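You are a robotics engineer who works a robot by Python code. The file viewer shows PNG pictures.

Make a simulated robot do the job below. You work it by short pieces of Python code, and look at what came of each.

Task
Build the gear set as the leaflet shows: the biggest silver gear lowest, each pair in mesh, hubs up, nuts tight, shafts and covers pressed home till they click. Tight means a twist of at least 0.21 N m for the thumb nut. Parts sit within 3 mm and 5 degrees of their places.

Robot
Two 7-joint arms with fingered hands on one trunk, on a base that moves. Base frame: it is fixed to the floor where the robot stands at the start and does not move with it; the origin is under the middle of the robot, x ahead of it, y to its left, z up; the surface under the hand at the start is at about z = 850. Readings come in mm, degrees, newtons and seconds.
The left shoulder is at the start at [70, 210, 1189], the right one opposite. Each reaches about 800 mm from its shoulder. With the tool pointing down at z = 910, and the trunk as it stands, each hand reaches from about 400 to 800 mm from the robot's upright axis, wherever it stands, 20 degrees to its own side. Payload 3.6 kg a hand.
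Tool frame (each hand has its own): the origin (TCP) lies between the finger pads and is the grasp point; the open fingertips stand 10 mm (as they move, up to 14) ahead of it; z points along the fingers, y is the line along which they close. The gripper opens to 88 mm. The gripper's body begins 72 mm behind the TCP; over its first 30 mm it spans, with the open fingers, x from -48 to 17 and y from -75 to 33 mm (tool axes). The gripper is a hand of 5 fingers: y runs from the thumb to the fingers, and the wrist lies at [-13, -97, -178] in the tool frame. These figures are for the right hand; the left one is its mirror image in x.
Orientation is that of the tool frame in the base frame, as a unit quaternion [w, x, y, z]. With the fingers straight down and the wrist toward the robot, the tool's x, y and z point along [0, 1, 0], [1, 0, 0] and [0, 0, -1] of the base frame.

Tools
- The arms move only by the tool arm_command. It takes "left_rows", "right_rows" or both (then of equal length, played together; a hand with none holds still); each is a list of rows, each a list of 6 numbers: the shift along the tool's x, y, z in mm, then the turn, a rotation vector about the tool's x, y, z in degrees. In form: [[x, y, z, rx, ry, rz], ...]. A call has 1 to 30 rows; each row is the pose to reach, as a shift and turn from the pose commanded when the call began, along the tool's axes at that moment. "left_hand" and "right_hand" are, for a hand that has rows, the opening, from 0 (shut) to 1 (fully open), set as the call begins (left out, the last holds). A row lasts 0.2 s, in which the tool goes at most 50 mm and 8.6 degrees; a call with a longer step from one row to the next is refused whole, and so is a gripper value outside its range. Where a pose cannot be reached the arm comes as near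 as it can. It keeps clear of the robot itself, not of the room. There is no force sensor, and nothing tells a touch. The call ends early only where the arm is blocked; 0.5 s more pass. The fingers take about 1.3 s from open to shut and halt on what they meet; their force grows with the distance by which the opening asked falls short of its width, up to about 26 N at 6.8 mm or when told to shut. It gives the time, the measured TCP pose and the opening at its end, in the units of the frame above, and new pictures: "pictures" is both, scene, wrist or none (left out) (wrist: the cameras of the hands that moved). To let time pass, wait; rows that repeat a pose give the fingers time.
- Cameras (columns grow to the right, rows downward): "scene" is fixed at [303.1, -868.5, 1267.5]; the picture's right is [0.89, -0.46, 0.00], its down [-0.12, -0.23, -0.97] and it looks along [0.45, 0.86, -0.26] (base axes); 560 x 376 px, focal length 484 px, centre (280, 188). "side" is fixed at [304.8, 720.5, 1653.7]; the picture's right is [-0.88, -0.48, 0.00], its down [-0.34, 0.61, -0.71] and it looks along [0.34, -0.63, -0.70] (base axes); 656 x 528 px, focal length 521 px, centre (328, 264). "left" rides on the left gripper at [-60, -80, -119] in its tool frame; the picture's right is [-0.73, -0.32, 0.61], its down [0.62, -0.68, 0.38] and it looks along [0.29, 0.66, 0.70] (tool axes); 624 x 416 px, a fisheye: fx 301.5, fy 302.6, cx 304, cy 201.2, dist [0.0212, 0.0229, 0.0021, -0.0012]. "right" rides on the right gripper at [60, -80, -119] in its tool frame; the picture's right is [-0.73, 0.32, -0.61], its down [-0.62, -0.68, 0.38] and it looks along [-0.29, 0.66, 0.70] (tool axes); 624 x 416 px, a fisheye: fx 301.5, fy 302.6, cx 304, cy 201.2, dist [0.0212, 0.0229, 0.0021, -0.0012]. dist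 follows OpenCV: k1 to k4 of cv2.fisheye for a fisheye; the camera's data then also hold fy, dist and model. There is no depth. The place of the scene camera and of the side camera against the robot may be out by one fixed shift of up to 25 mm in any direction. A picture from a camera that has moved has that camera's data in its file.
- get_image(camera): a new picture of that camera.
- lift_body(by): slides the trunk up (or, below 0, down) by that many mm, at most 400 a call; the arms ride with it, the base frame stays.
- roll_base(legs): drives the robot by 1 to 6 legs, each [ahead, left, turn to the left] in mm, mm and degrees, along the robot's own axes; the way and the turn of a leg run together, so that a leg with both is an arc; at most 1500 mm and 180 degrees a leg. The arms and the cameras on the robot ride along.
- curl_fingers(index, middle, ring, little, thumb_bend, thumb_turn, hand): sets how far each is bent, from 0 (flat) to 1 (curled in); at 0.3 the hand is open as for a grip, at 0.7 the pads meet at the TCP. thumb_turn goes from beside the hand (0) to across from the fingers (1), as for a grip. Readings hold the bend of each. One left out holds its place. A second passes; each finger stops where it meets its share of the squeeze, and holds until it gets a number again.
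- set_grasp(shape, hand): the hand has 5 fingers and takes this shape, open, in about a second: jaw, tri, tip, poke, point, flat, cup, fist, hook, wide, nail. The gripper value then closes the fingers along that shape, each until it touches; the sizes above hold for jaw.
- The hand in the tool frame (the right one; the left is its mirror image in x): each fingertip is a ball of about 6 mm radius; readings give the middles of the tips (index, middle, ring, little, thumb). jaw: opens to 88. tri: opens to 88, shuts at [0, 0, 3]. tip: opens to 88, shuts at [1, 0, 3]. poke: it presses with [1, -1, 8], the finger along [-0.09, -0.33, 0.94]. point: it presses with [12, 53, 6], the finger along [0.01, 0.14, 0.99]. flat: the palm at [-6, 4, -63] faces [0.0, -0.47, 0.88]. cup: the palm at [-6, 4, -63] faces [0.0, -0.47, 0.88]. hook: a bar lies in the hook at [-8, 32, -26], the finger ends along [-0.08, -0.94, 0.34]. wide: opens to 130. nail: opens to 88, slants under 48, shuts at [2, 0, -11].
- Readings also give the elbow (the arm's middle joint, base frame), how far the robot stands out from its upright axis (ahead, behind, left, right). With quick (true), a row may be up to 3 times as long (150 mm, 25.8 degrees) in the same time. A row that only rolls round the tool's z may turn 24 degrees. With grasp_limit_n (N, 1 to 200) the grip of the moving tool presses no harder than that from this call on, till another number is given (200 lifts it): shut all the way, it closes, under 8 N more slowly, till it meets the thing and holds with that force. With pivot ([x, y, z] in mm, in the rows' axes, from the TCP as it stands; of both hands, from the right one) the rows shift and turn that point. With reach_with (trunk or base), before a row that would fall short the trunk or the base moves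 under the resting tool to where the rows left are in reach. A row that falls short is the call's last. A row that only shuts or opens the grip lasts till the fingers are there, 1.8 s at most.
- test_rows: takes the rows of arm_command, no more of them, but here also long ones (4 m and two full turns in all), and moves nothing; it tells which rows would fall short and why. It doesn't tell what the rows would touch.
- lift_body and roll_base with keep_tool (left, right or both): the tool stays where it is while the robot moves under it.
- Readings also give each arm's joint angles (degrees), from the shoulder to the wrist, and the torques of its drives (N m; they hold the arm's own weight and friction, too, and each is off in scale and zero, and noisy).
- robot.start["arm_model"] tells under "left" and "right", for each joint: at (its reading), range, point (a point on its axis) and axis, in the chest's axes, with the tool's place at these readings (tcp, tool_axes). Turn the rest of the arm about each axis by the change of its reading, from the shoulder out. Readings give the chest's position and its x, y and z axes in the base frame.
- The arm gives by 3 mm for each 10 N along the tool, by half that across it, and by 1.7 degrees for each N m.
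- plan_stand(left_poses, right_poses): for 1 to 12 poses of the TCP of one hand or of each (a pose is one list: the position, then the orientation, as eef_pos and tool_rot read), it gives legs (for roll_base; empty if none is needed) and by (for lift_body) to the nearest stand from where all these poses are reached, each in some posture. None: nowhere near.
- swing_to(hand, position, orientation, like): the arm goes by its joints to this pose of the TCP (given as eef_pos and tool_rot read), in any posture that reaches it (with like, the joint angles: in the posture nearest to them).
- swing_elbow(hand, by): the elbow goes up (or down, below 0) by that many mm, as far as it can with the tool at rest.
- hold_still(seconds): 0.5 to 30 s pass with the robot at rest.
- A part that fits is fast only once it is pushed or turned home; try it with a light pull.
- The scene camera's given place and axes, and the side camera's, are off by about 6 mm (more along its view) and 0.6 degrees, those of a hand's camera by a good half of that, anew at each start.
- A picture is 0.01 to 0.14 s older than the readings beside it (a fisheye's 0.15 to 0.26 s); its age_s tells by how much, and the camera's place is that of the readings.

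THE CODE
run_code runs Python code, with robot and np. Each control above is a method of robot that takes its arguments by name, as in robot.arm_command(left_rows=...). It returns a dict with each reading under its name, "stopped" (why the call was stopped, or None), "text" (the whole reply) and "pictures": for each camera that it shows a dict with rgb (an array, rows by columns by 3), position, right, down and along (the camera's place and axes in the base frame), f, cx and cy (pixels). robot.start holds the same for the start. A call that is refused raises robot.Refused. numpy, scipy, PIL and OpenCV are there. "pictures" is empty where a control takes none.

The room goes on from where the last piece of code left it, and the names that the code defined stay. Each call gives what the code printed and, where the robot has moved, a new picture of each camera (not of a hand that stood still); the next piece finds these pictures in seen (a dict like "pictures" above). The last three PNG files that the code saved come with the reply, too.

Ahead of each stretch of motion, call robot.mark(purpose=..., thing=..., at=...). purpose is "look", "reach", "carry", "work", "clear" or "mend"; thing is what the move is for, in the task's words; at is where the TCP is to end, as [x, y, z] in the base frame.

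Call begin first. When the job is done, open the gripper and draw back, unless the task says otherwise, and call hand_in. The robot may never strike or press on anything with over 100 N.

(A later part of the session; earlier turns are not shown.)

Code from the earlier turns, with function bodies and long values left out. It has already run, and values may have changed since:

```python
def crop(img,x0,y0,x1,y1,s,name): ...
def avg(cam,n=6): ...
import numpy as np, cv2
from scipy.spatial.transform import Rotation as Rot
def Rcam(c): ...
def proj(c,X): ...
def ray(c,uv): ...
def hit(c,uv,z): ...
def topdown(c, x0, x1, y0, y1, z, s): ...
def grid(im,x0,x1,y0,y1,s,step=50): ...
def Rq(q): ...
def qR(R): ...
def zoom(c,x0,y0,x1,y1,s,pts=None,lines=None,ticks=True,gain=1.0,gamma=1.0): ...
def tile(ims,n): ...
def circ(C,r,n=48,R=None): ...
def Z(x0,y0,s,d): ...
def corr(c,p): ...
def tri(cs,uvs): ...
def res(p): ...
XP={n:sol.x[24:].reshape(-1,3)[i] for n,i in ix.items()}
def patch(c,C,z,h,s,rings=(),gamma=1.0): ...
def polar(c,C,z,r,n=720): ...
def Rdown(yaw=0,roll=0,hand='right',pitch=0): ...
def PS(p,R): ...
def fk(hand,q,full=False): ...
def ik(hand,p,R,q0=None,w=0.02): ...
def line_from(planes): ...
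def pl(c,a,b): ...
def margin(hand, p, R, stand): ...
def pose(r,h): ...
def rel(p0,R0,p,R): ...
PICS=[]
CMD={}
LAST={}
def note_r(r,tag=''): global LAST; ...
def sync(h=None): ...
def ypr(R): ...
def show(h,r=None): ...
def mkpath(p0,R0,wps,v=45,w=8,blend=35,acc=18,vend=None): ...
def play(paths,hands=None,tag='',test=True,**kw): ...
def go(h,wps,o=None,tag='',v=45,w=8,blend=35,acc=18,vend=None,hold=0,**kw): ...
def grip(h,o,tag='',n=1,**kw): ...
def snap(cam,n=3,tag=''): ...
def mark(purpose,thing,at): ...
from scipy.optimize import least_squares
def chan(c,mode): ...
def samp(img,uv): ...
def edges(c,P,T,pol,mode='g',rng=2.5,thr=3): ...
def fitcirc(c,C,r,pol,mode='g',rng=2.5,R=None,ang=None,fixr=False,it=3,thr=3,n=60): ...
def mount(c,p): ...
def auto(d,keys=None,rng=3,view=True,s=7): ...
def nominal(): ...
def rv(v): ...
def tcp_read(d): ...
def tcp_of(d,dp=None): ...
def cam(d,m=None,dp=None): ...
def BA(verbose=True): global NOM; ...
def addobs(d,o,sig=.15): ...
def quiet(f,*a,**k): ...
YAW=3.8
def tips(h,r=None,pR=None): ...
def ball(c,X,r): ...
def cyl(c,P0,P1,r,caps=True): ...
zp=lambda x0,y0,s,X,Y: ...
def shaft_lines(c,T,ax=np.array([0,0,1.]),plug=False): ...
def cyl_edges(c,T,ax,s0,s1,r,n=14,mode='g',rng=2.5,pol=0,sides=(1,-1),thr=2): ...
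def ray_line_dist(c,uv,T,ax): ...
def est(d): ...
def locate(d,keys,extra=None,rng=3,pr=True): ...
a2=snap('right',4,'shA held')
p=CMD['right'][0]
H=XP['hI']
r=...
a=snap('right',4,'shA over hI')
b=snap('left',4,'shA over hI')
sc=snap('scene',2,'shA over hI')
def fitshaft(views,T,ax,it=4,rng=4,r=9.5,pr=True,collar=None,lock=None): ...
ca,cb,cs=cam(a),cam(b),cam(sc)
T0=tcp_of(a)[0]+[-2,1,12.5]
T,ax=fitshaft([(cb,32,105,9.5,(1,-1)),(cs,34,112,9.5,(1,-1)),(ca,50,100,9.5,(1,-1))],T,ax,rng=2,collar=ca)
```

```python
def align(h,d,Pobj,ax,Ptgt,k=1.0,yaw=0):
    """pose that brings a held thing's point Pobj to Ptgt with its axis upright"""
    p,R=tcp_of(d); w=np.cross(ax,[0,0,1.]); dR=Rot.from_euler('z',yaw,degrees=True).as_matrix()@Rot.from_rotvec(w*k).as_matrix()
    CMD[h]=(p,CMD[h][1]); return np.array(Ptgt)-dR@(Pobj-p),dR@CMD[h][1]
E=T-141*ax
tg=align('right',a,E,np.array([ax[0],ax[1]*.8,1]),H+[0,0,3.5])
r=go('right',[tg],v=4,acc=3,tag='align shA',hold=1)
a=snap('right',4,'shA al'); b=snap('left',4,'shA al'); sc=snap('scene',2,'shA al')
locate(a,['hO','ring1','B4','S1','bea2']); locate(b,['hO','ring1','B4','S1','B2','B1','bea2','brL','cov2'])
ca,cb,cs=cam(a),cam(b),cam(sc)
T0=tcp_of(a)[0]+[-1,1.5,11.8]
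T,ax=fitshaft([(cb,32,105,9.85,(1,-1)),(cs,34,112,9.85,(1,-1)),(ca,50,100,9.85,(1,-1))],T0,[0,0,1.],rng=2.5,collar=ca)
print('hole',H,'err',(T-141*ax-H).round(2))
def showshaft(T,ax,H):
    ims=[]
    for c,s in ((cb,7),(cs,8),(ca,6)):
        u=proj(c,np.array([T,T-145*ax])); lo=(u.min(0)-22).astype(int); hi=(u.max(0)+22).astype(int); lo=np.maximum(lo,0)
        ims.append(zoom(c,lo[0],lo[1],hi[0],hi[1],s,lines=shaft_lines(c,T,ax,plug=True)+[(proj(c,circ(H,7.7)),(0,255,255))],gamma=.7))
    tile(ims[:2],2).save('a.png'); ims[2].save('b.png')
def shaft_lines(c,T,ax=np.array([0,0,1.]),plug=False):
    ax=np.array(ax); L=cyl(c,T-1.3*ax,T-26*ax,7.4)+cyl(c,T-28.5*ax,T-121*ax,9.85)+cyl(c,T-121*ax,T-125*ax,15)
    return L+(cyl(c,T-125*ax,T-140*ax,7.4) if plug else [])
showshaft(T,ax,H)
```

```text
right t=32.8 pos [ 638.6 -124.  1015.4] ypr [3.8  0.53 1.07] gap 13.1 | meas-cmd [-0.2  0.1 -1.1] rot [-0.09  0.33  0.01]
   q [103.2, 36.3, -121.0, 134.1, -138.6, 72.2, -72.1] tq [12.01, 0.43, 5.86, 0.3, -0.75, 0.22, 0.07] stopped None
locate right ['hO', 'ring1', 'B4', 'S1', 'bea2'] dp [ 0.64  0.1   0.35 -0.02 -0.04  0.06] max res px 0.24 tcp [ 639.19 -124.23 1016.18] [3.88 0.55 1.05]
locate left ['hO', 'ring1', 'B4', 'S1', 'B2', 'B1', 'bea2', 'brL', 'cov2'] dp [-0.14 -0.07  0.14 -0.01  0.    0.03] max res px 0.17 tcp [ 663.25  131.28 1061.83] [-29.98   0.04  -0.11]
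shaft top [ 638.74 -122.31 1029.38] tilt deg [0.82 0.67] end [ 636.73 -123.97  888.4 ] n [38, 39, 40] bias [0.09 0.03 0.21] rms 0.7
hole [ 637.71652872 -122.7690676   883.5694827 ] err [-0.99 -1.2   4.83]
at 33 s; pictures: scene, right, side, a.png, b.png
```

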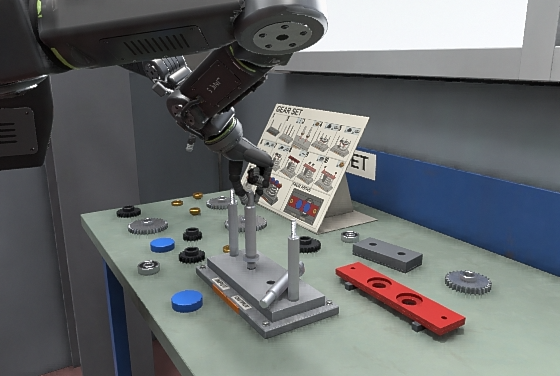

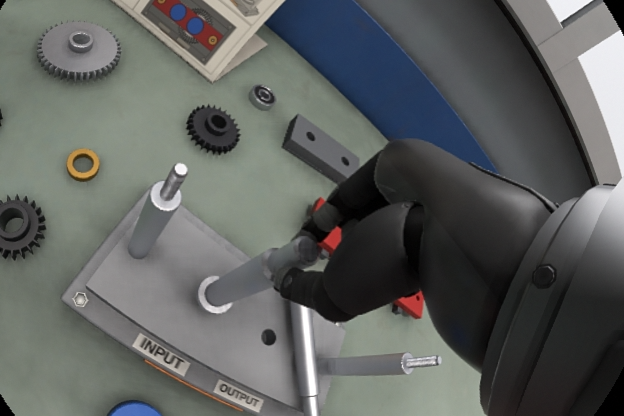

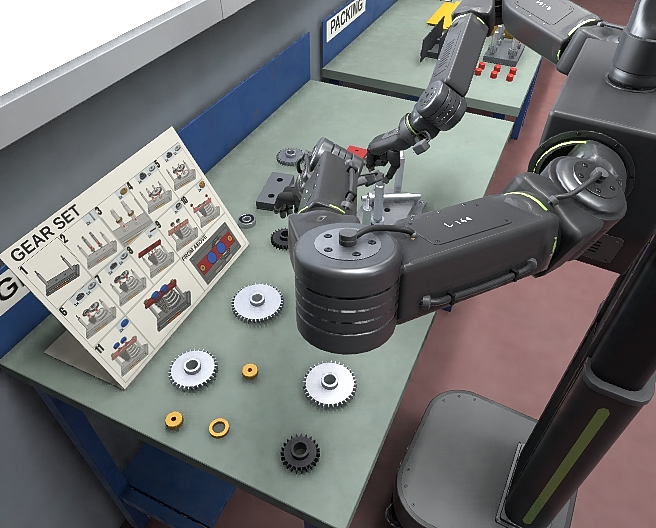

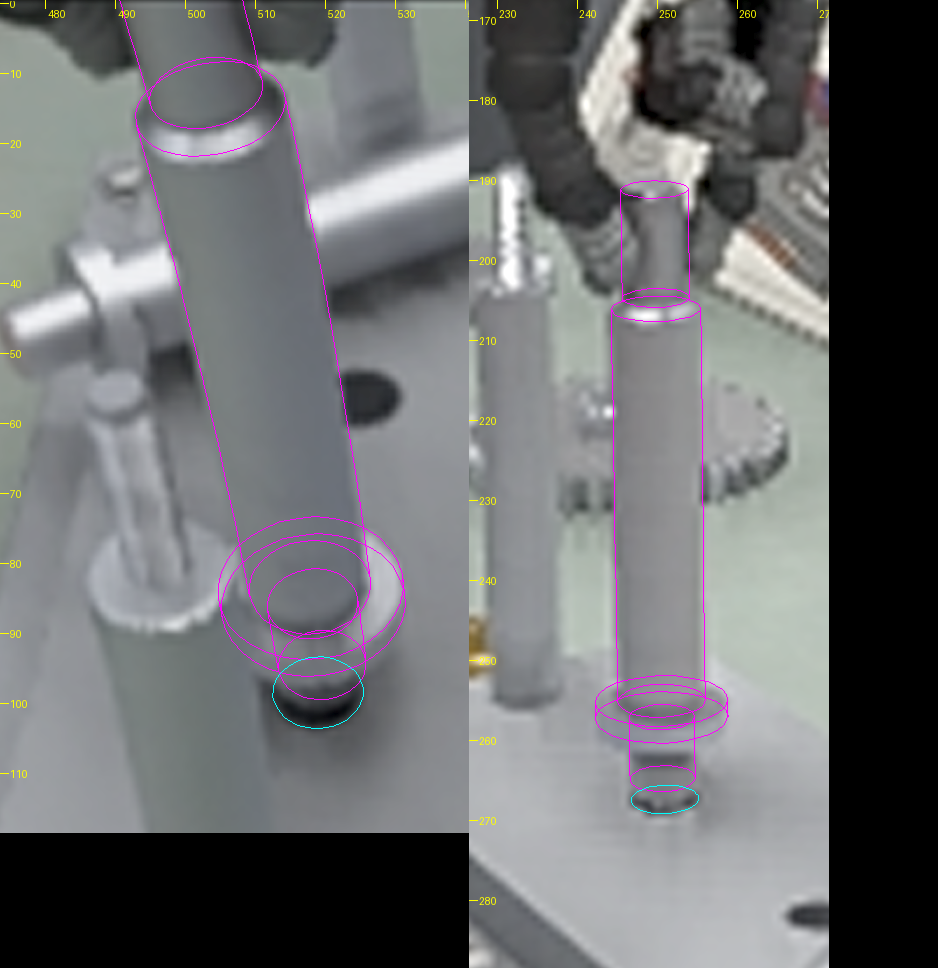

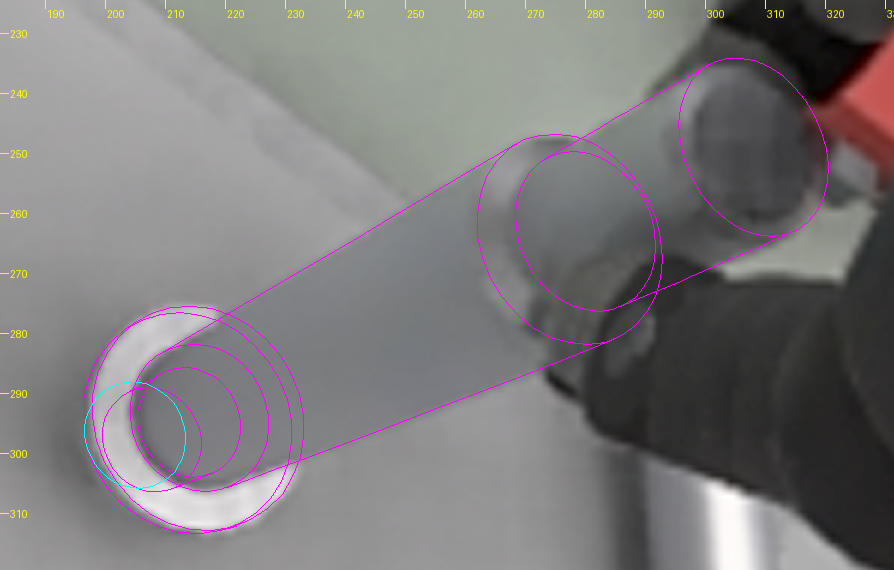

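```python
est(a); p,R=CMD['right']
path=[(p+[1.0,.9,0],R),(p+[1.0,.9,-.5],R)]+[(p+[1.0,.9,-z],R) for z in (2,3.5,5,6.5,8,9.5)]
r=play({'right':path},tag='insert shA'); print(r['right_fingertips'])
a=snap('right',4,'shA in'); b=snap('left',4,'shA in'); sc=snap('scene',2,'shA in')
locate(a,['hO','ring1','B4','S1','bea2']); locate(b,['hO','ring1','B4','S1','B2','B1','bea2','brL','cov2'])
ca,cb,cs=cam(a),cam(b),cam(sc)
T0=tcp_of(a)[0]+[-.5,1.5,11.5]
T,ax=fitshaft([(cb,32,105,9.85,(1,-1)),(cs,34,112,9.85,(1,-1)),(ca,50,100,9.85,(1,-1))],T0,[0,0,1.],rng=2.5,collar=ca)
print('hole',H,'err',(T-141*ax-H).round(2)); showshaft(T,ax,H)
```

```text
right t=34.8 pos [ 640.2 -122.2 1006.3] ypr [3.8  0.53 1.07] gap 13.1 | meas-cmd [ 0.   1.1 -0.4] rot [-0.09  0.33  0.01]
   q [101.8, 35.8, -121.5, 133.2, -140.3, 72.0, -71.6] tq [12.0, -0.33, 5.53, 0.16, -0.73, 0.22, 0.11] stopped None
[[1.9, 10.0, 3.0], [-8.7, -1.8, -48.9], [-20.6, -2.4, -55.1], [-30.7, -4.8, -59.1], [-0.2, -11.8, 1.7]]
locate right ['hO', 'ring1', 'B4', 'S1', 'bea2'] dp [ 0.29 -0.18  0.98  0.02 -0.05  0.  ] max res px 0.2 tcp [ 640.42 -122.99 1007.62] [3.87 0.56 1.08]
locate left ['hO', 'ring1', 'B4', 'S1', 'B2', 'B1', 'bea2', 'brL', 'cov2'] dp [-0.11  0.01  0.13 -0.01  0.    0.04] max res px 0.08 tcp [ 663.28  131.36 1061.81] [-29.97   0.04  -0.11]
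shaft top [ 639.26 -120.75 1019.66] tilt deg [0.47 0.83] end [ 638.1  -122.79  878.67] n [40, 39, 40] bias [ 0.1  -0.02  0.17] rms 0.72
hole [ 637.71652872 -122.7690676   883.5694827 ] err [ 0.38 -0.02 -4.89]
at 35 s; pictures: scene, right, side, a.png, b.png
```

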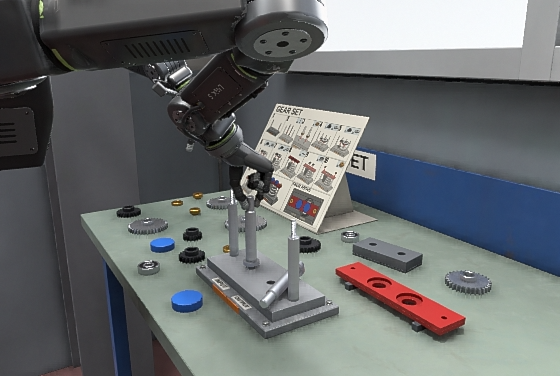

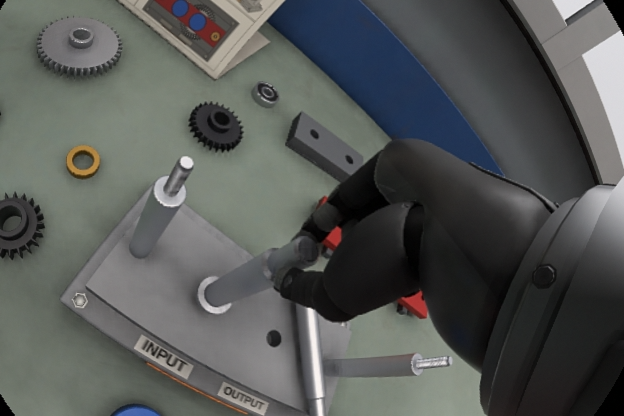

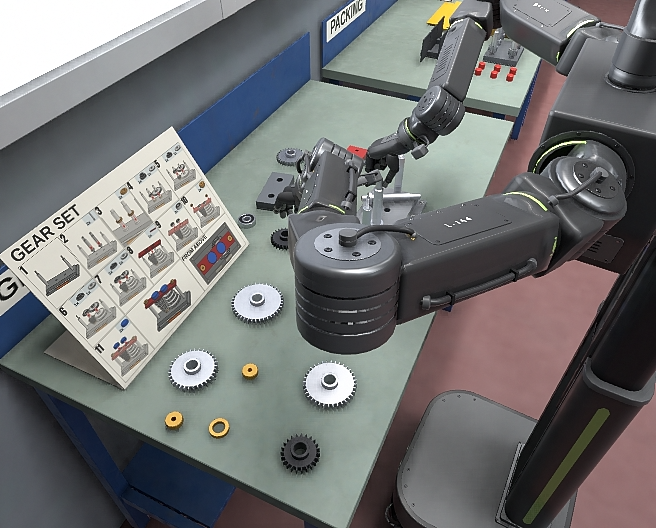

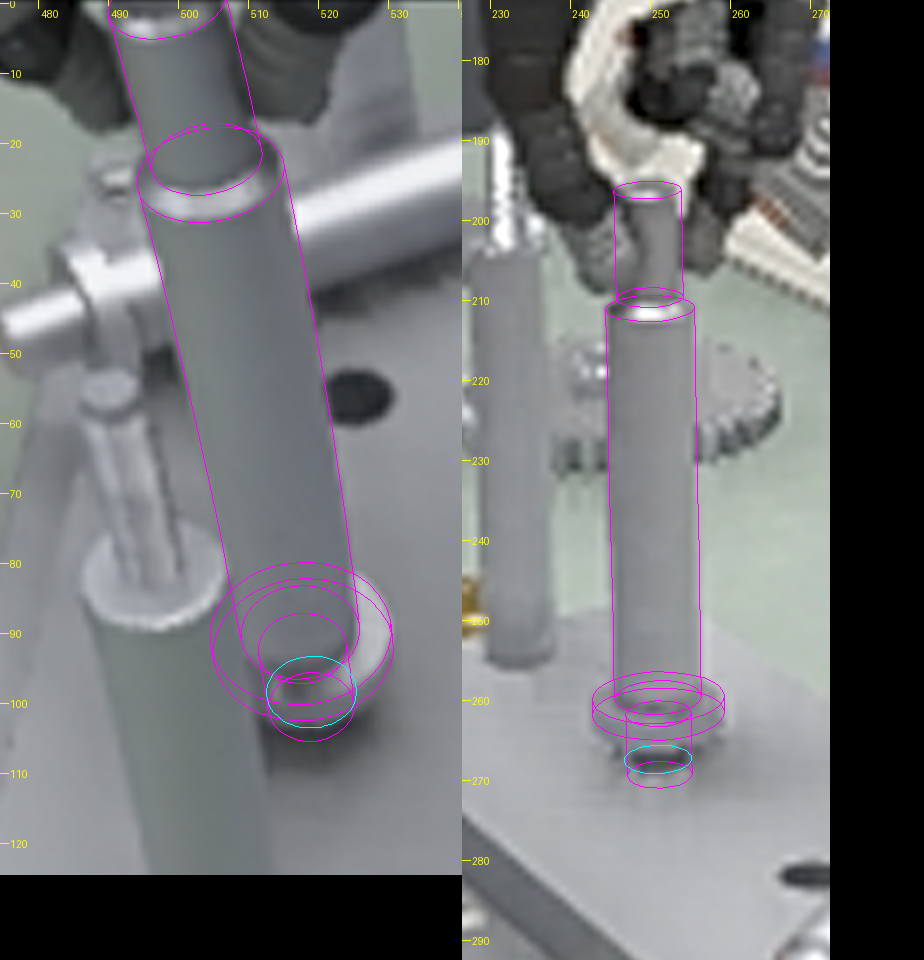

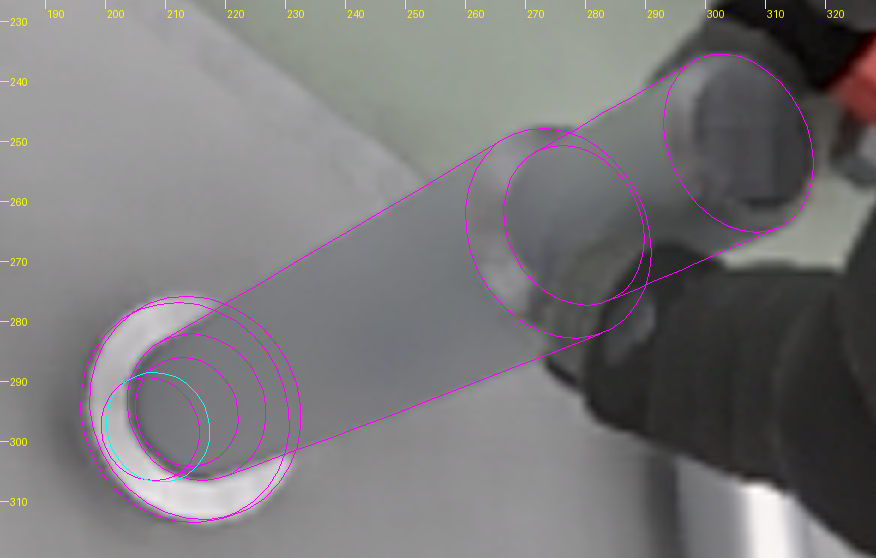

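```python
mark('work','shaft',[H[0],H[1],997])
est(a); p,R=CMD['right']; R2=Rdown(YAW)
path=mkpath(p,R,[(p+[-1.3,-1.6,-5],R2),(p+[-1.3,-1.6,-17],R2)],v=2.5,acc=2,blend=1)
r=play({'right':path},{'right':0.0},tag='press shA',grasp_limit_n=22); print(r['right_fingertips'])
a=snap('right',4,'shA pressed'); b=snap('left',4,'shA pressed'); sc=snap('scene',2,'shA pressed')
locate(a,['hO','ring1','B4','S1','bea2']); locate(b,['hO','ring1','B4','S1','B2','B1','bea2','brL','cov2'])
ca,cb,cs=cam(a),cam(b),cam(sc)
T,ax=H+[0,0,126],np.array([0,0,1.]); showshaft(T,ax,H)
```

```text
right t=36.6 pos [ 638.3 -124.1  996.6] ypr [3.81 0.24 0.09] gap 9.2 | meas-cmd [-0.8  0.5  6. ] rot [ 0.09 -0.24  0.01]
   q [100.4, 35.0, -122.2, 132.1, -141.2, 72.2, -71.6] tq [5.42, -1.71, 0.92, 0.78, 0.72, -0.89, -0.04] stopped None
[[1.5, 8.8, 2.4], [-8.7, -1.8, -48.9], [-20.6, -2.4, -55.1], [-30.7, -4.8, -59.1], [-0.6, -10.1, 0.6]]
locate right ['hO', 'ring1', 'B4', 'S1', 'bea2'] dp [ 0.99  0.09  0.42  0.05 -0.06 -0.02] max res px 0.27 tcp [ 639.   -124.96  996.9 ] [3.78 0.29 0.15]
locate left ['hO', 'ring1', 'B4', 'S1', 'B2', 'B1', 'bea2', 'brL', 'cov2'] dp [-0.17  0.17  0.62 -0.01 -0.02  0.05] max res px 0.16 tcp [ 662.36  130.92 1061.94] [-29.98   0.1   -0.1 ]
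at 37 s; pictures: scene, right, side, a.png, b.png
```

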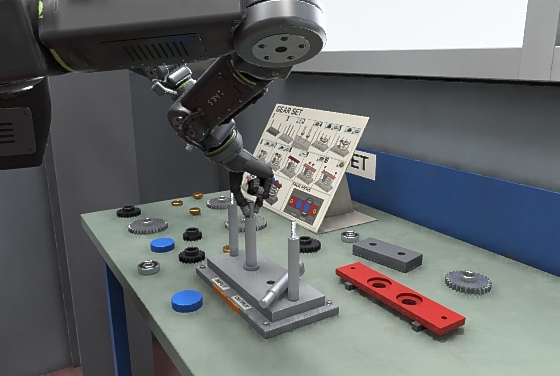

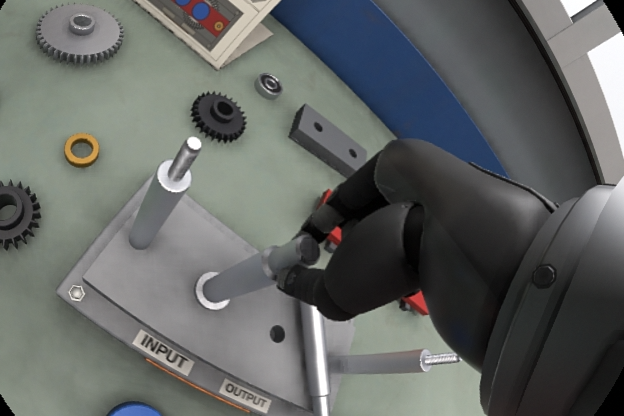

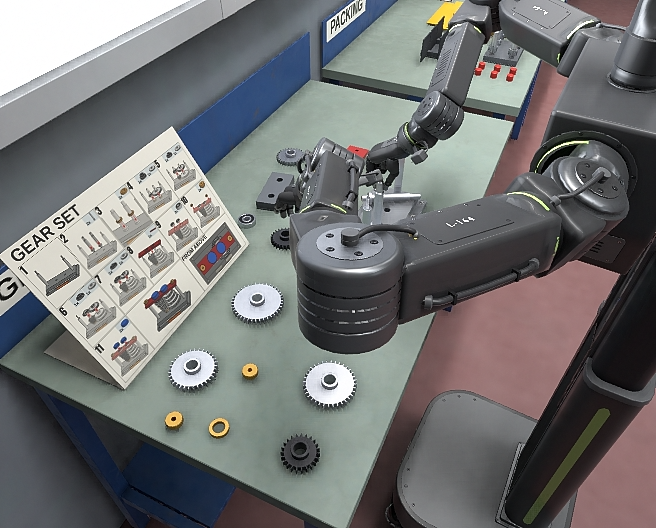

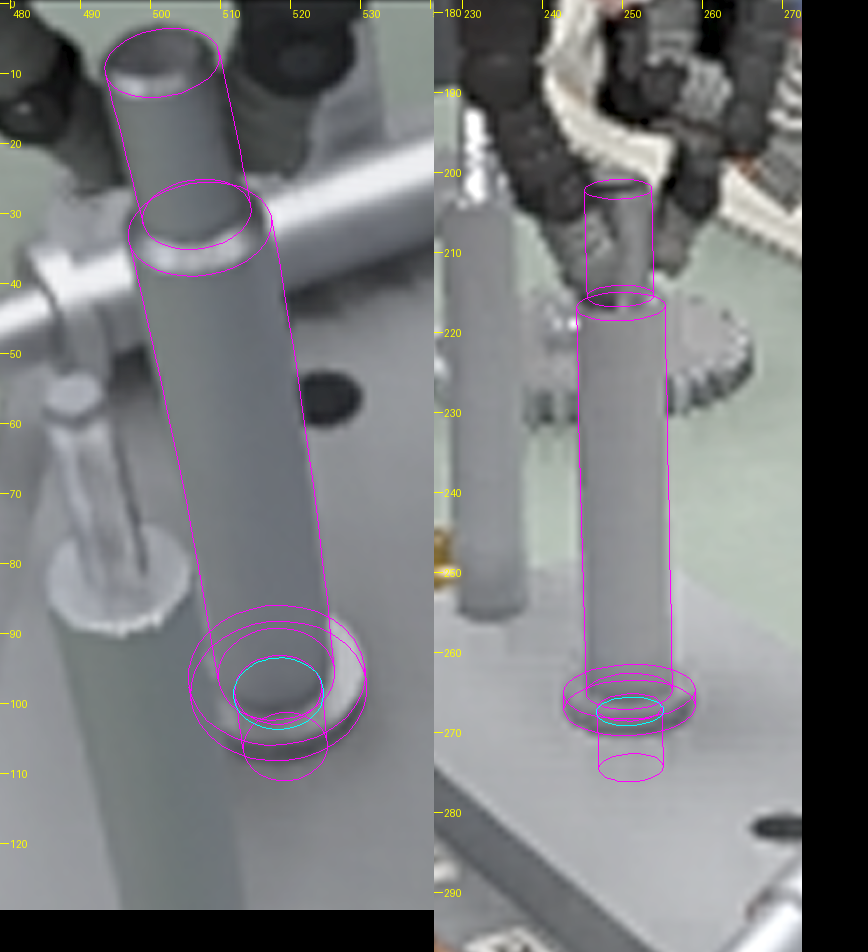

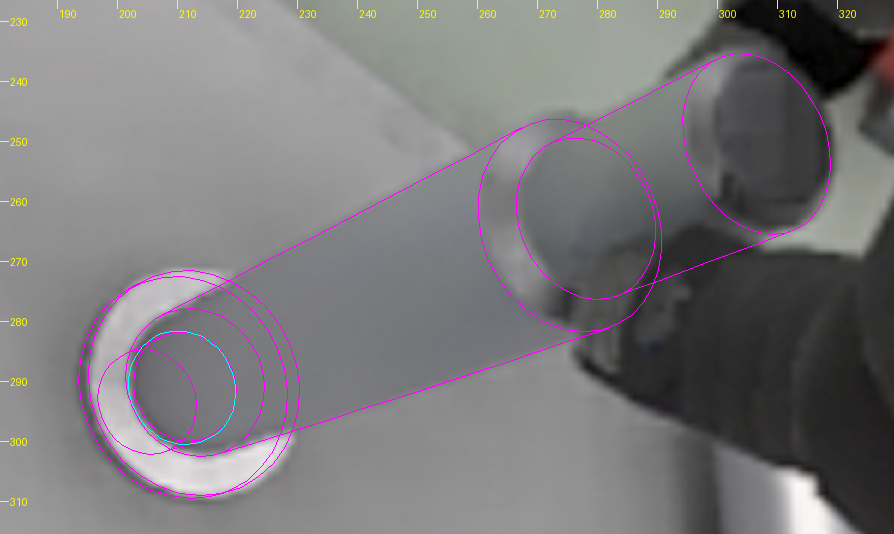

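```python
p,R=CMD['right']; print(p)
r=go('right',[([p[0]-.3,p[1]+.8,1000.5],R)],v=3,acc=3,tag='pull shA',hold=1); print(r['right_fingertips'])
a=snap('right',4,'shA pull'); b=snap('left',4,'shA pull'); sc=snap('scene',2,'shA pull')
locate(a,['hO','ring1','B4','S1','bea2']); locate(b,['hO','ring1','B4','S1','B2','B1','bea2','brL','cov2'])
ca,cb,cs=cam(a),cam(b),cam(sc)
T,ax=H+[0,0,126],np.array([0,0,1.]); showshaft(T,ax,H)
```

```text
[ 639.11684787 -124.59423957  990.61745732]
right t=37.8 pos [ 640.4 -125.1  998.2] ypr [3.89 0.   0.  ] gap 8.2 | meas-cmd [ 1.6 -1.3 -2.3] rot [0.   0.   0.09]
   q [100.9, 35.2, -122.0, 132.6, -140.5, 72.4, -71.9] tq [13.59, 0.23, 6.95, 0.64, -0.99, -0.01, 0.12] stopped None
[[1.5, 8.8, 2.4], [-8.7, -1.8, -48.9], [-20.6, -2.4, -55.1], [-30.7, -4.8, -59.1], [-0.5, -10.5, 2.6]]
locate right ['hO', 'ring1', 'B4', 'S1', 'bea2'] dp [-0.31  0.34  0.07  0.08 -0.02 -0.  ] max res px 0.19 tcp [ 639.57 -125.35  998.15] [ 3.87 -0.    0.09]
locate left ['hO', 'ring1', 'B4', 'S1', 'B2', 'B1', 'bea2', 'brL', 'cov2'] dp [-0.69  0.59  0.99  0.01  0.02  0.03] max res px 0.19 tcp [ 663.26  130.84 1061.64] [-29.98   0.03  -0.09]
at 38 s; pictures: scene, side, a.png, b.png
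```

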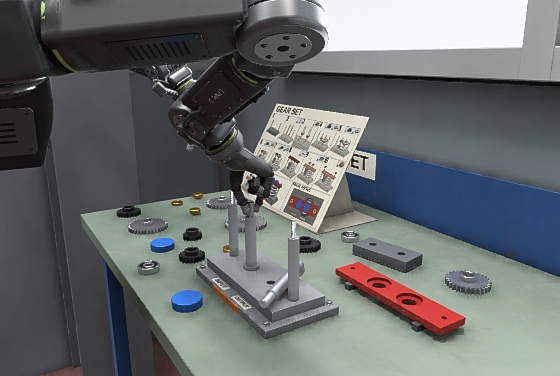

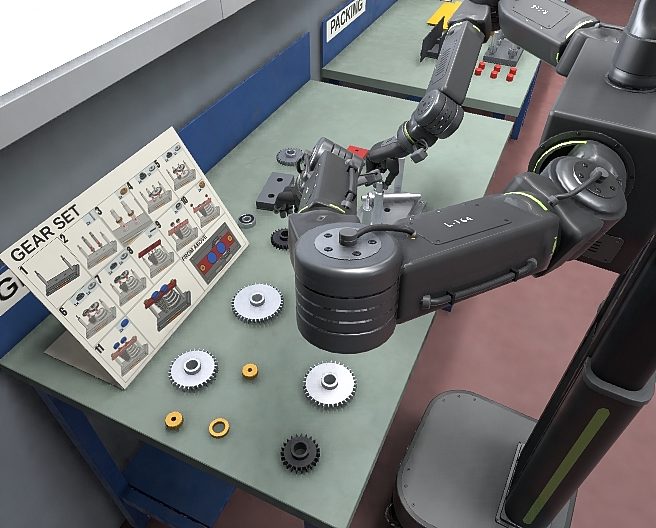

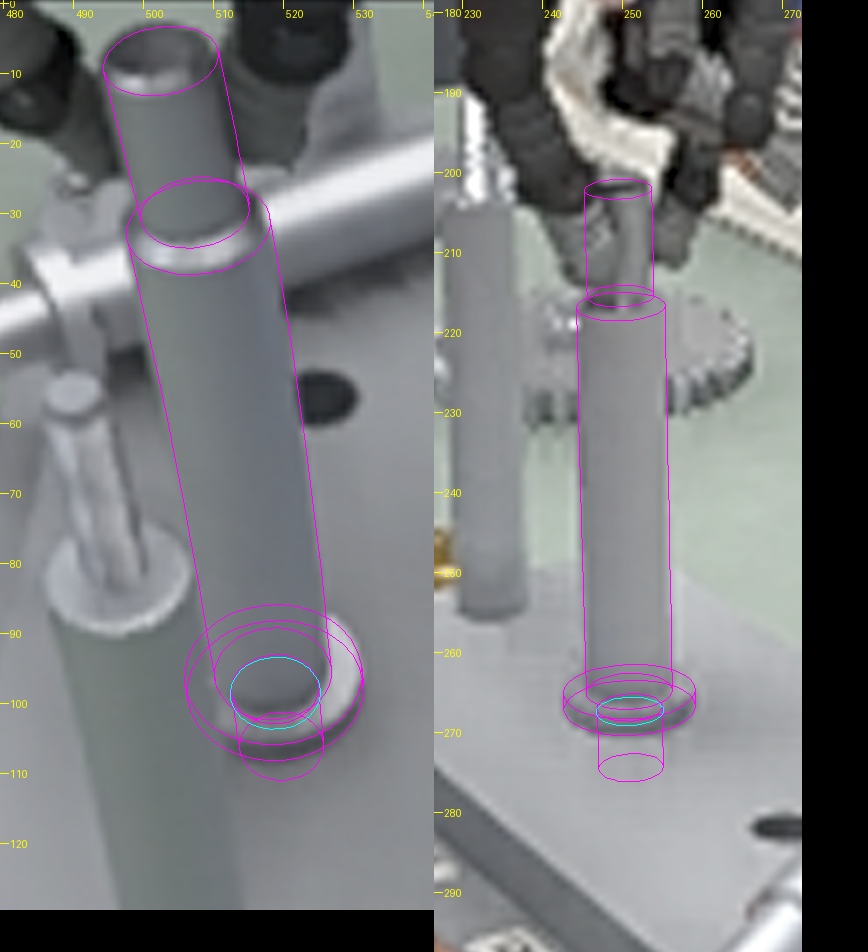

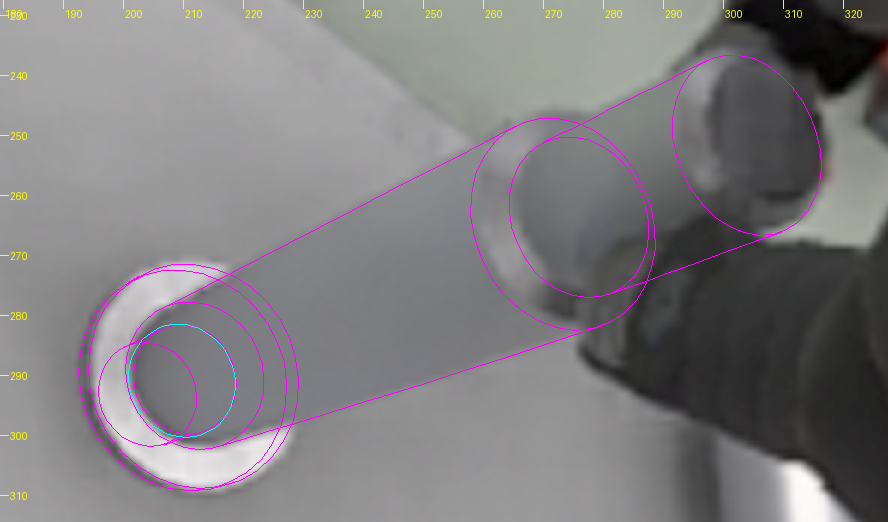

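```python
for d in PICS[8:24]: print(d['id'],d['cam'],d['tag'],end='; ')
print()
d18=PICS[18]; p,R=tcp_of(d18); cs_,cd_=cam(PICS[19]),cam(PICS[20])
def onplane(c,uv,x):
    o=R.T@(c['position']-p); d=R.T@ray(c,uv); return (o+d*(x-o[0])/d[0]).round(0)
for n,X,Y,x in [('itip',256,388,0),('iDIP',225,350,2),('iPIP',200,290,5),('iMCP',220,175,8),('ttip',407,425,0),('tIP',430,375,0),('tMCP',430,285,0),('tbase',370,190,0),('mDIP',325,305,-8),('mPIP',255,290,-8),('cam',470,115,60)]:
    print(n,onplane(cd_,zp(225,95,8,X,Y),x),end=' ')
print()
for n,X,Y,x in [('ttip',292,405,0),('tIP',275,340,0),('tMCP',272,240,0),('tbase',290,115,0),('lMCP',540,150,-36),('lPIP',530,280,-36),('mDIP',405,290,-8),('lside',350,100,-45)]:
    print(n,onplane(cs_,zp(330,130,8,X,Y),x),end=' ')
print()
c14,c15,c16,c17=[cam(PICS[i]) for i in (14,15,16,17)]
zpl=XP['hI'][2]
T0=np.array([590.5,-268,891.8]); B0=np.array([705,-186,900.3]); ax0=(T0-B0)/np.linalg.norm(T0-B0)
lock=lambda T,a:np.array([((T-27.5*a)[2]-zpl-9.85)/.2,((T-121*a)[2]-zpl-15)/.2])
Tf,axf=fitshaft([(c14,32,112,9.85,(1,-1)),(c15,32,85,9.85,(1,-1)),(c16,32,70,9.85,(1,-1)),(c16,3,22,7.4,(1,-1)),(c15,3,22,7.4,(1,-1)),(c17,35,110,9.85,(1,-1))],T0,ax0,rng=3,lock=lock)
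print(Tf,axf)
tile([zoom(c14,280,260,360,416,5,lines=shaft_lines(c14,Tf,axf,True),gamma=.75),zoom(c16,245,245,320,320,9,lines=shaft_lines(c16,Tf,axf,True))],2).save('a.png')
zoom(c15,460,0,590,70,11,lines=shaft_lines(c15,Tf,axf,True)).save('c.png')
```

```text
8 scene over shB; 9 side over shB; 10 right grip shB; 11 right shB over hI; 12 left park; 13 scene shB over hI; 14 right dropped; 15 left dropped; 16 scene dropped; 17 side dropped; 18 right over shA; 19 scene over shA; 20 side over shA; 21 left over shA; 22 right at shA; 23 right shA lifted; 
itip [ 0. 25.  3.] iDIP [ 2. 32. -8.] iPIP [  5.  36. -28.] iMCP [  8.  23. -68.] ttip [  0. -25.   3.] tIP [  0. -33. -16.] tMCP [  0. -36. -44.] tbase [  0. -19. -69.] mDIP [ -8.   4. -24.] mPIP [ -8.  27. -24.] cam [  60.  -86. -134.] 
ttip [  0. -24.   3.] tIP [  0. -31. -15.] tMCP [  0. -34. -40.] tbase [  0. -30. -71.] lMCP [-36.  19. -63.] lPIP [-36.  19. -31.] mDIP [ -8.   4. -25.] lside [-45. -52. -83.] 
shaft top [ 590.88 -268.14  891.36] tilt deg [-46.34 -33.63] end [ 704.93 -185.37  896.32] n [38, 39, 37, 40, 40, 38] bias [-1.49 -0.97 -0.82 -0.75 -0.52  0.11] rms 0.91
[ 590.88482194 -268.13922932  891.35678407] [-0.80882442 -0.5869953  -0.03520755]
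at 38 s; pictures: a.png, c.png
```

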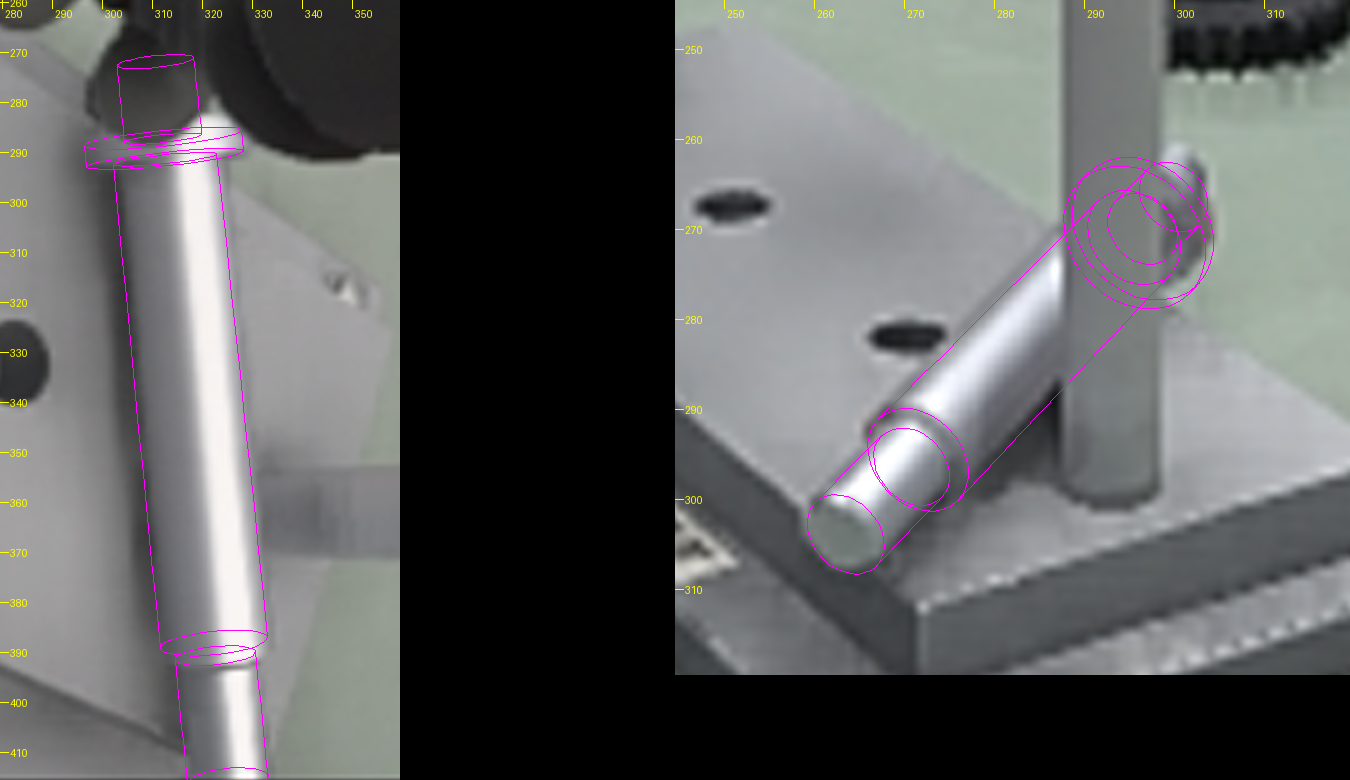

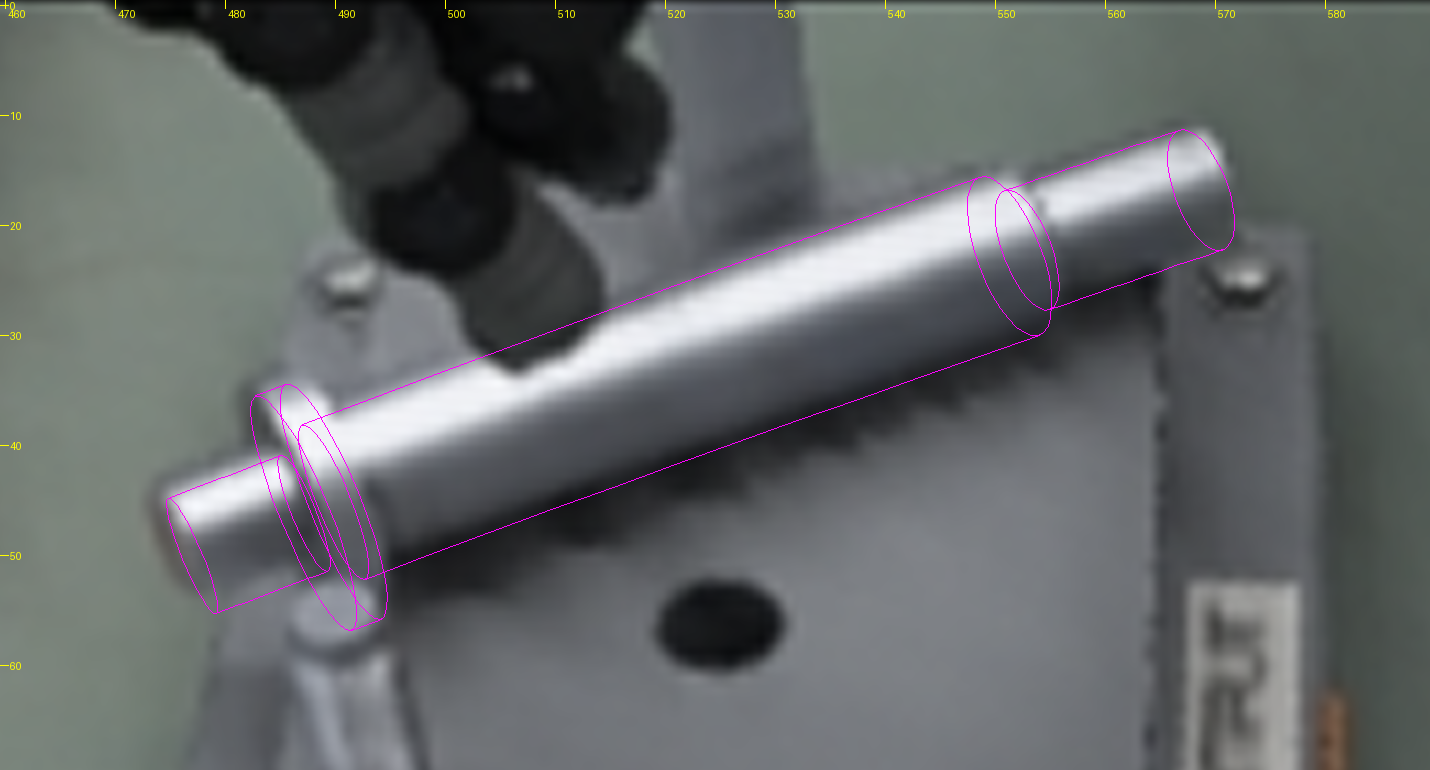

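```python
lib5=r'''
def hand_spheres(h,g=25,shape='tip'):
    S=[]
    def cap(*pts):
        for (a,ra),(b,rb) in zip(pts[:-1],pts[1:]):
            a=np.array(a,float);b=np.array(b,float);n=max(2,int(np.linalg.norm(a-b)/4))
            for t in np.linspace(0,1,n): S.append(np.r_[a+(b-a)*t,ra+(rb-ra)*t])
    def fing(x0,x1): cap(((x0,g,3),6),((x0+.2*(x1-x0),g+8,-8),6.5),((x0+.5*(x1-x0),.5*g+24,-28),7.5),((x1,23,-66),10))
    def curl(x,z,y=27): cap(((x,25,-66),10),((x,y,z),7.5),((x+1,4,z),6.5),((x+1,-3,-48),6))
    fing(1 if shape=='tip' else 7,8)
    if shape=='tip': curl(-8,-26)
    else: fing(-7,-8)
    if shape=='jaw': fing(-23,-23); fing(-36,-36)
    else: curl(-22,-29); curl(-36,-33,20)
    cap(((0,-g,3),6.5),((0,-g-8,-16),8),((0,-.5*g-23,-44),11),((0,-30,-75),17))
    for x in(-35,-21,-8,6): cap(((x,23,-68),11),((x,-5,-80),13),((x,-40,-98),14))
    cap(((-13,-45,-110),36),((-13,-97,-178),45))
    cap(((60,-80,-119),16),((66,-95,-140),22))
    S=np.array(S)
    if h=='left': S[:,0]*=-1
    return S
def obst():
    H,Oo=XP['hI'],XP['hO']; C={}
    for k in 'LR':
        P=XP['p'+k+'s']; C['post'+k]=(P[:2],9.3,P[2]); C['stud'+k]=(P[:2],4,XP['p'+k+'t'][2])
    C.update(OB); return C
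def clearance(h,p,R,g=25,shape='tip',skip=()):
    S=hand_spheres(h,g,shape); W=p+S[:,:3]@R.T; r=S[:,3]; out={}
    for k,(c,rr,zt) in obst().items():
        if k in skip: continue
        d=np.maximum(np.linalg.norm(W[:,:2]-c,axis=1)-rr,0); dz=np.maximum(W[:,2]-zt,0); e=np.hypot(d,dz)-r; out[k]=(e.min(),S[e.argmin(),:3])
    M=(XP['hI']+XP['hO'])/2; L=(W-M)@Rot.from_euler('z',3.75,degrees=True).as_matrix()
    for k,(hx,hy,zt) in dict(plate=(50,122,0),foot=(70,136,-18),table=(1e4,1e4,-31.7)).items():
        if k in skip: continue
        e=np.linalg.norm(np.maximum(np.stack([abs(L[:,0])-hx,abs(L[:,1])-hy,L[:,2]-zt],1),0),axis=1)-r; out[k]=(e.min(),S[e.argmin(),:3])
    return out
def worst(h,poses,g=25,shape='tip',skip=(),n=3):
    W={}
    for i,(p,R) in enumerate(poses):
        for k,(e,s) in clearance(h,p,R,g,shape,skip).items():
            if k not in W or e<W[k][0]: W[k]=(e,i,s)
    return [(k,round(e,1),i,s.round().tolist()) for k,(e,i,s) in sorted(W.items(),key=lambda x:x[1][0])[:n]]
'''
open('lib5.py','w').write(lib5); exec(lib5)
OB={'shI':(XP['hI'][:2],9.9,XP['hI'][2]+99),'shItip':(XP['hI'][:2],7.4,XP['hI'][2]+126)}
Tf=np.array([590.4,-268.6,892.2]); axf=np.array([-.805,-.59,-.055]); axf/=np.linalg.norm(axf)
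az0=np.degrees(np.arctan2(axf[1],axf[0])); print(az0)
def Rhand(az,lean,flip):
    # closing line level and across azimuth az; hand's back leans toward az by lean
    u=np.array([np.cos(np.radians(az)),np.sin(np.radians(az)),0]); z=-(np.cos(np.radians(lean))*np.array([0,0,1.])+np.sin(np.radians(lean))*u)
    y=np.cross([0,0,1.],u)*(-1 if flip else 1); return np.array([np.cross(y,z),y,z]).T
def standup(flip,lean0,az1,el1,k,s=17,drag=20,n=12):
    K=Tf-123*axf; out=[]
    for t in np.linspace(0,1,n):
        el=-3+(el1+3)*t; az=az0+(az1-az0)*min(1,t*1.6); u=np.array([np.cos(np.radians(az)),np.sin(np.radians(az)),0])
        a=u*np.cos(np.radians(el))+np.array([0,0,1.])*np.sin(np.radians(el))
        Kt=K+np.array([axf[0],axf[1],0])*drag*min(1,t*3); e=np.radians(max(el,0))
        Kt[2]=zpl+max(15*np.cos(e)+2*np.sin(e),18*np.sin(e)+7.4*np.cos(e))
        R=Rhand(az,lean0-k*(el+3),flip); out.append((Kt+(123-s)*a-3*R[:,2],R))
    return out
p0,R0=CMD['right']
for flip in (True,False):
    path=standup(flip,50,-165,70,.8); print(flip,ypr(path[0][1]),worst('right',path,12),worst('right',path[:1],22))
    hov=(path[0][0]-60*path[0][1][:,2],path[0][1])
    mid=(np.array([590,-260,1060.]),Rhand(az0+(0 if not flip else -60)+(30 if not flip else 0),25,flip))
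    rows=[rel(p0,R0,p0+[0,0,45],R0),rel(p0,R0,*mid),rel(p0,R0,*hov)]+[rel(p0,R0,*q) for q in path]
    print(robot.test_rows(right_rows=rows)['text'])
    st=np.array(LAST['chest position']); q=np.array(LAST['right_joint angles'])
    for P_,R_ in [mid,hov]+path[::3]+[path[-1]]:
        q,e=ik('right',P_-st,R_,q); print('   ',q.round(),round(e,1))
```

```text
-143.7615933905185
True [126.23840661  38.16032333  26.92632848] [('plate', np.float64(2.7), 0, [1.0, 12.0, 3.0]), ('studR', np.float64(12.7), 10, [0.0, -23.0, -25.0]), ('postR', np.float64(20.4), 0, [0.0, -12.0, 3.0])] [('plate', np.float64(3.0), 0, [0.0, -22.0, 3.0]), ('postR', np.float64(17.1), 0, [0.0, -22.0, 3.0]), ('foot', np.float64(20.7), 0, [1.0, 22.0, 3.0])]
right hand would fall short: row 2, 3, 4, 5, 6, 7, 8, 9, 10, 11, 12, 13, 14, 15 (row 2: joint 4 at its end (1 is at the shoulder); short by 85.0 mm and 38.0 degrees; another posture of the arm reaches the last pose; with reach_with the robot looks for a place from which the rows are in reach)
right fingertips at the last pose, as now bent (base frame): [[635.0, -209.0, 1002.0], [654.0, -215.0, 1052.0], [667.0, -212.0, 1056.0], [678.0, -212.0, 1058.0], [642.0, -227.0, 1002.0]]
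    [ 131.   76. -146.  143. -126.   40. -171.] 25.4
    [  94.   64. -146.   97. -163.  -50. -171.] 124.4
    [  93.   55. -146.   97. -163.  -38. -171.] 103.8
    [  99.   62. -146.  119. -163.   -7. -171.] 77.4
    [ 104.   65. -146.  130. -163.    8. -171.] 65.1
    [ 116.   51. -146.  133. -131.   22. -171.] 87.5
    [ 119.   45. -146.  129. -120.   22. -171.] 108.2
False [-53.76159339  38.16032333  26.92632848] [('plate', np.float64(3.0), 0, [0.0, -12.0, 3.0]), ('studR', np.float64(8.7), 10, [4.0, 28.0, -23.0]), ('foot', np.float64(16.8), 0, [-36.0, 20.0, -33.0])] [('plate', np.float64(3.9), 0, [0.0, -22.0, 3.0]), ('foot', np.float64(16.8), 0, [-36.0, 20.0, -33.0]), ('postR', np.float64(17.0), 0, [1.0, 22.0, 3.0])]
right hand would fall short: row 2, 3, 4, 5, 6, 7, 8, 9, 10 (row 2: joint 4 at its end (1 is at the shoulder); short by 89.0 mm and 22.0 degrees; another posture of the arm reaches the last pose; with reach_with the robot looks for a place from which the rows are in reach)
right fingertips at the last pose, as now bent (base frame): [[641.0, -226.0, 1001.0], [637.0, -215.0, 1054.0], [625.0, -217.0, 1062.0], [616.0, -218.0, 1067.0], [635.0, -207.0, 1003.0]]
    [  95.   85. -107.  143. -130.   57.  -81.] 35.5
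    [ -38.  -13.   17.  140. -163.   43. -136.] 0.1
    [ -30.  -22.   17.  129. -163.   39. -148.] 2.3
    [ -32.  -22.   19.  139. -163.   53. -148.] 55.6
    [ -24.  -22.   23.  143. -163.   69. -147.] 114.2
    [ 116.   20. -140.  125.  -98.   80.   -6.] 0.0
    [ 118.   16. -140.  113.  -85.   80.  -24.] 0.0
at 38 s; pictures: scene, side
```

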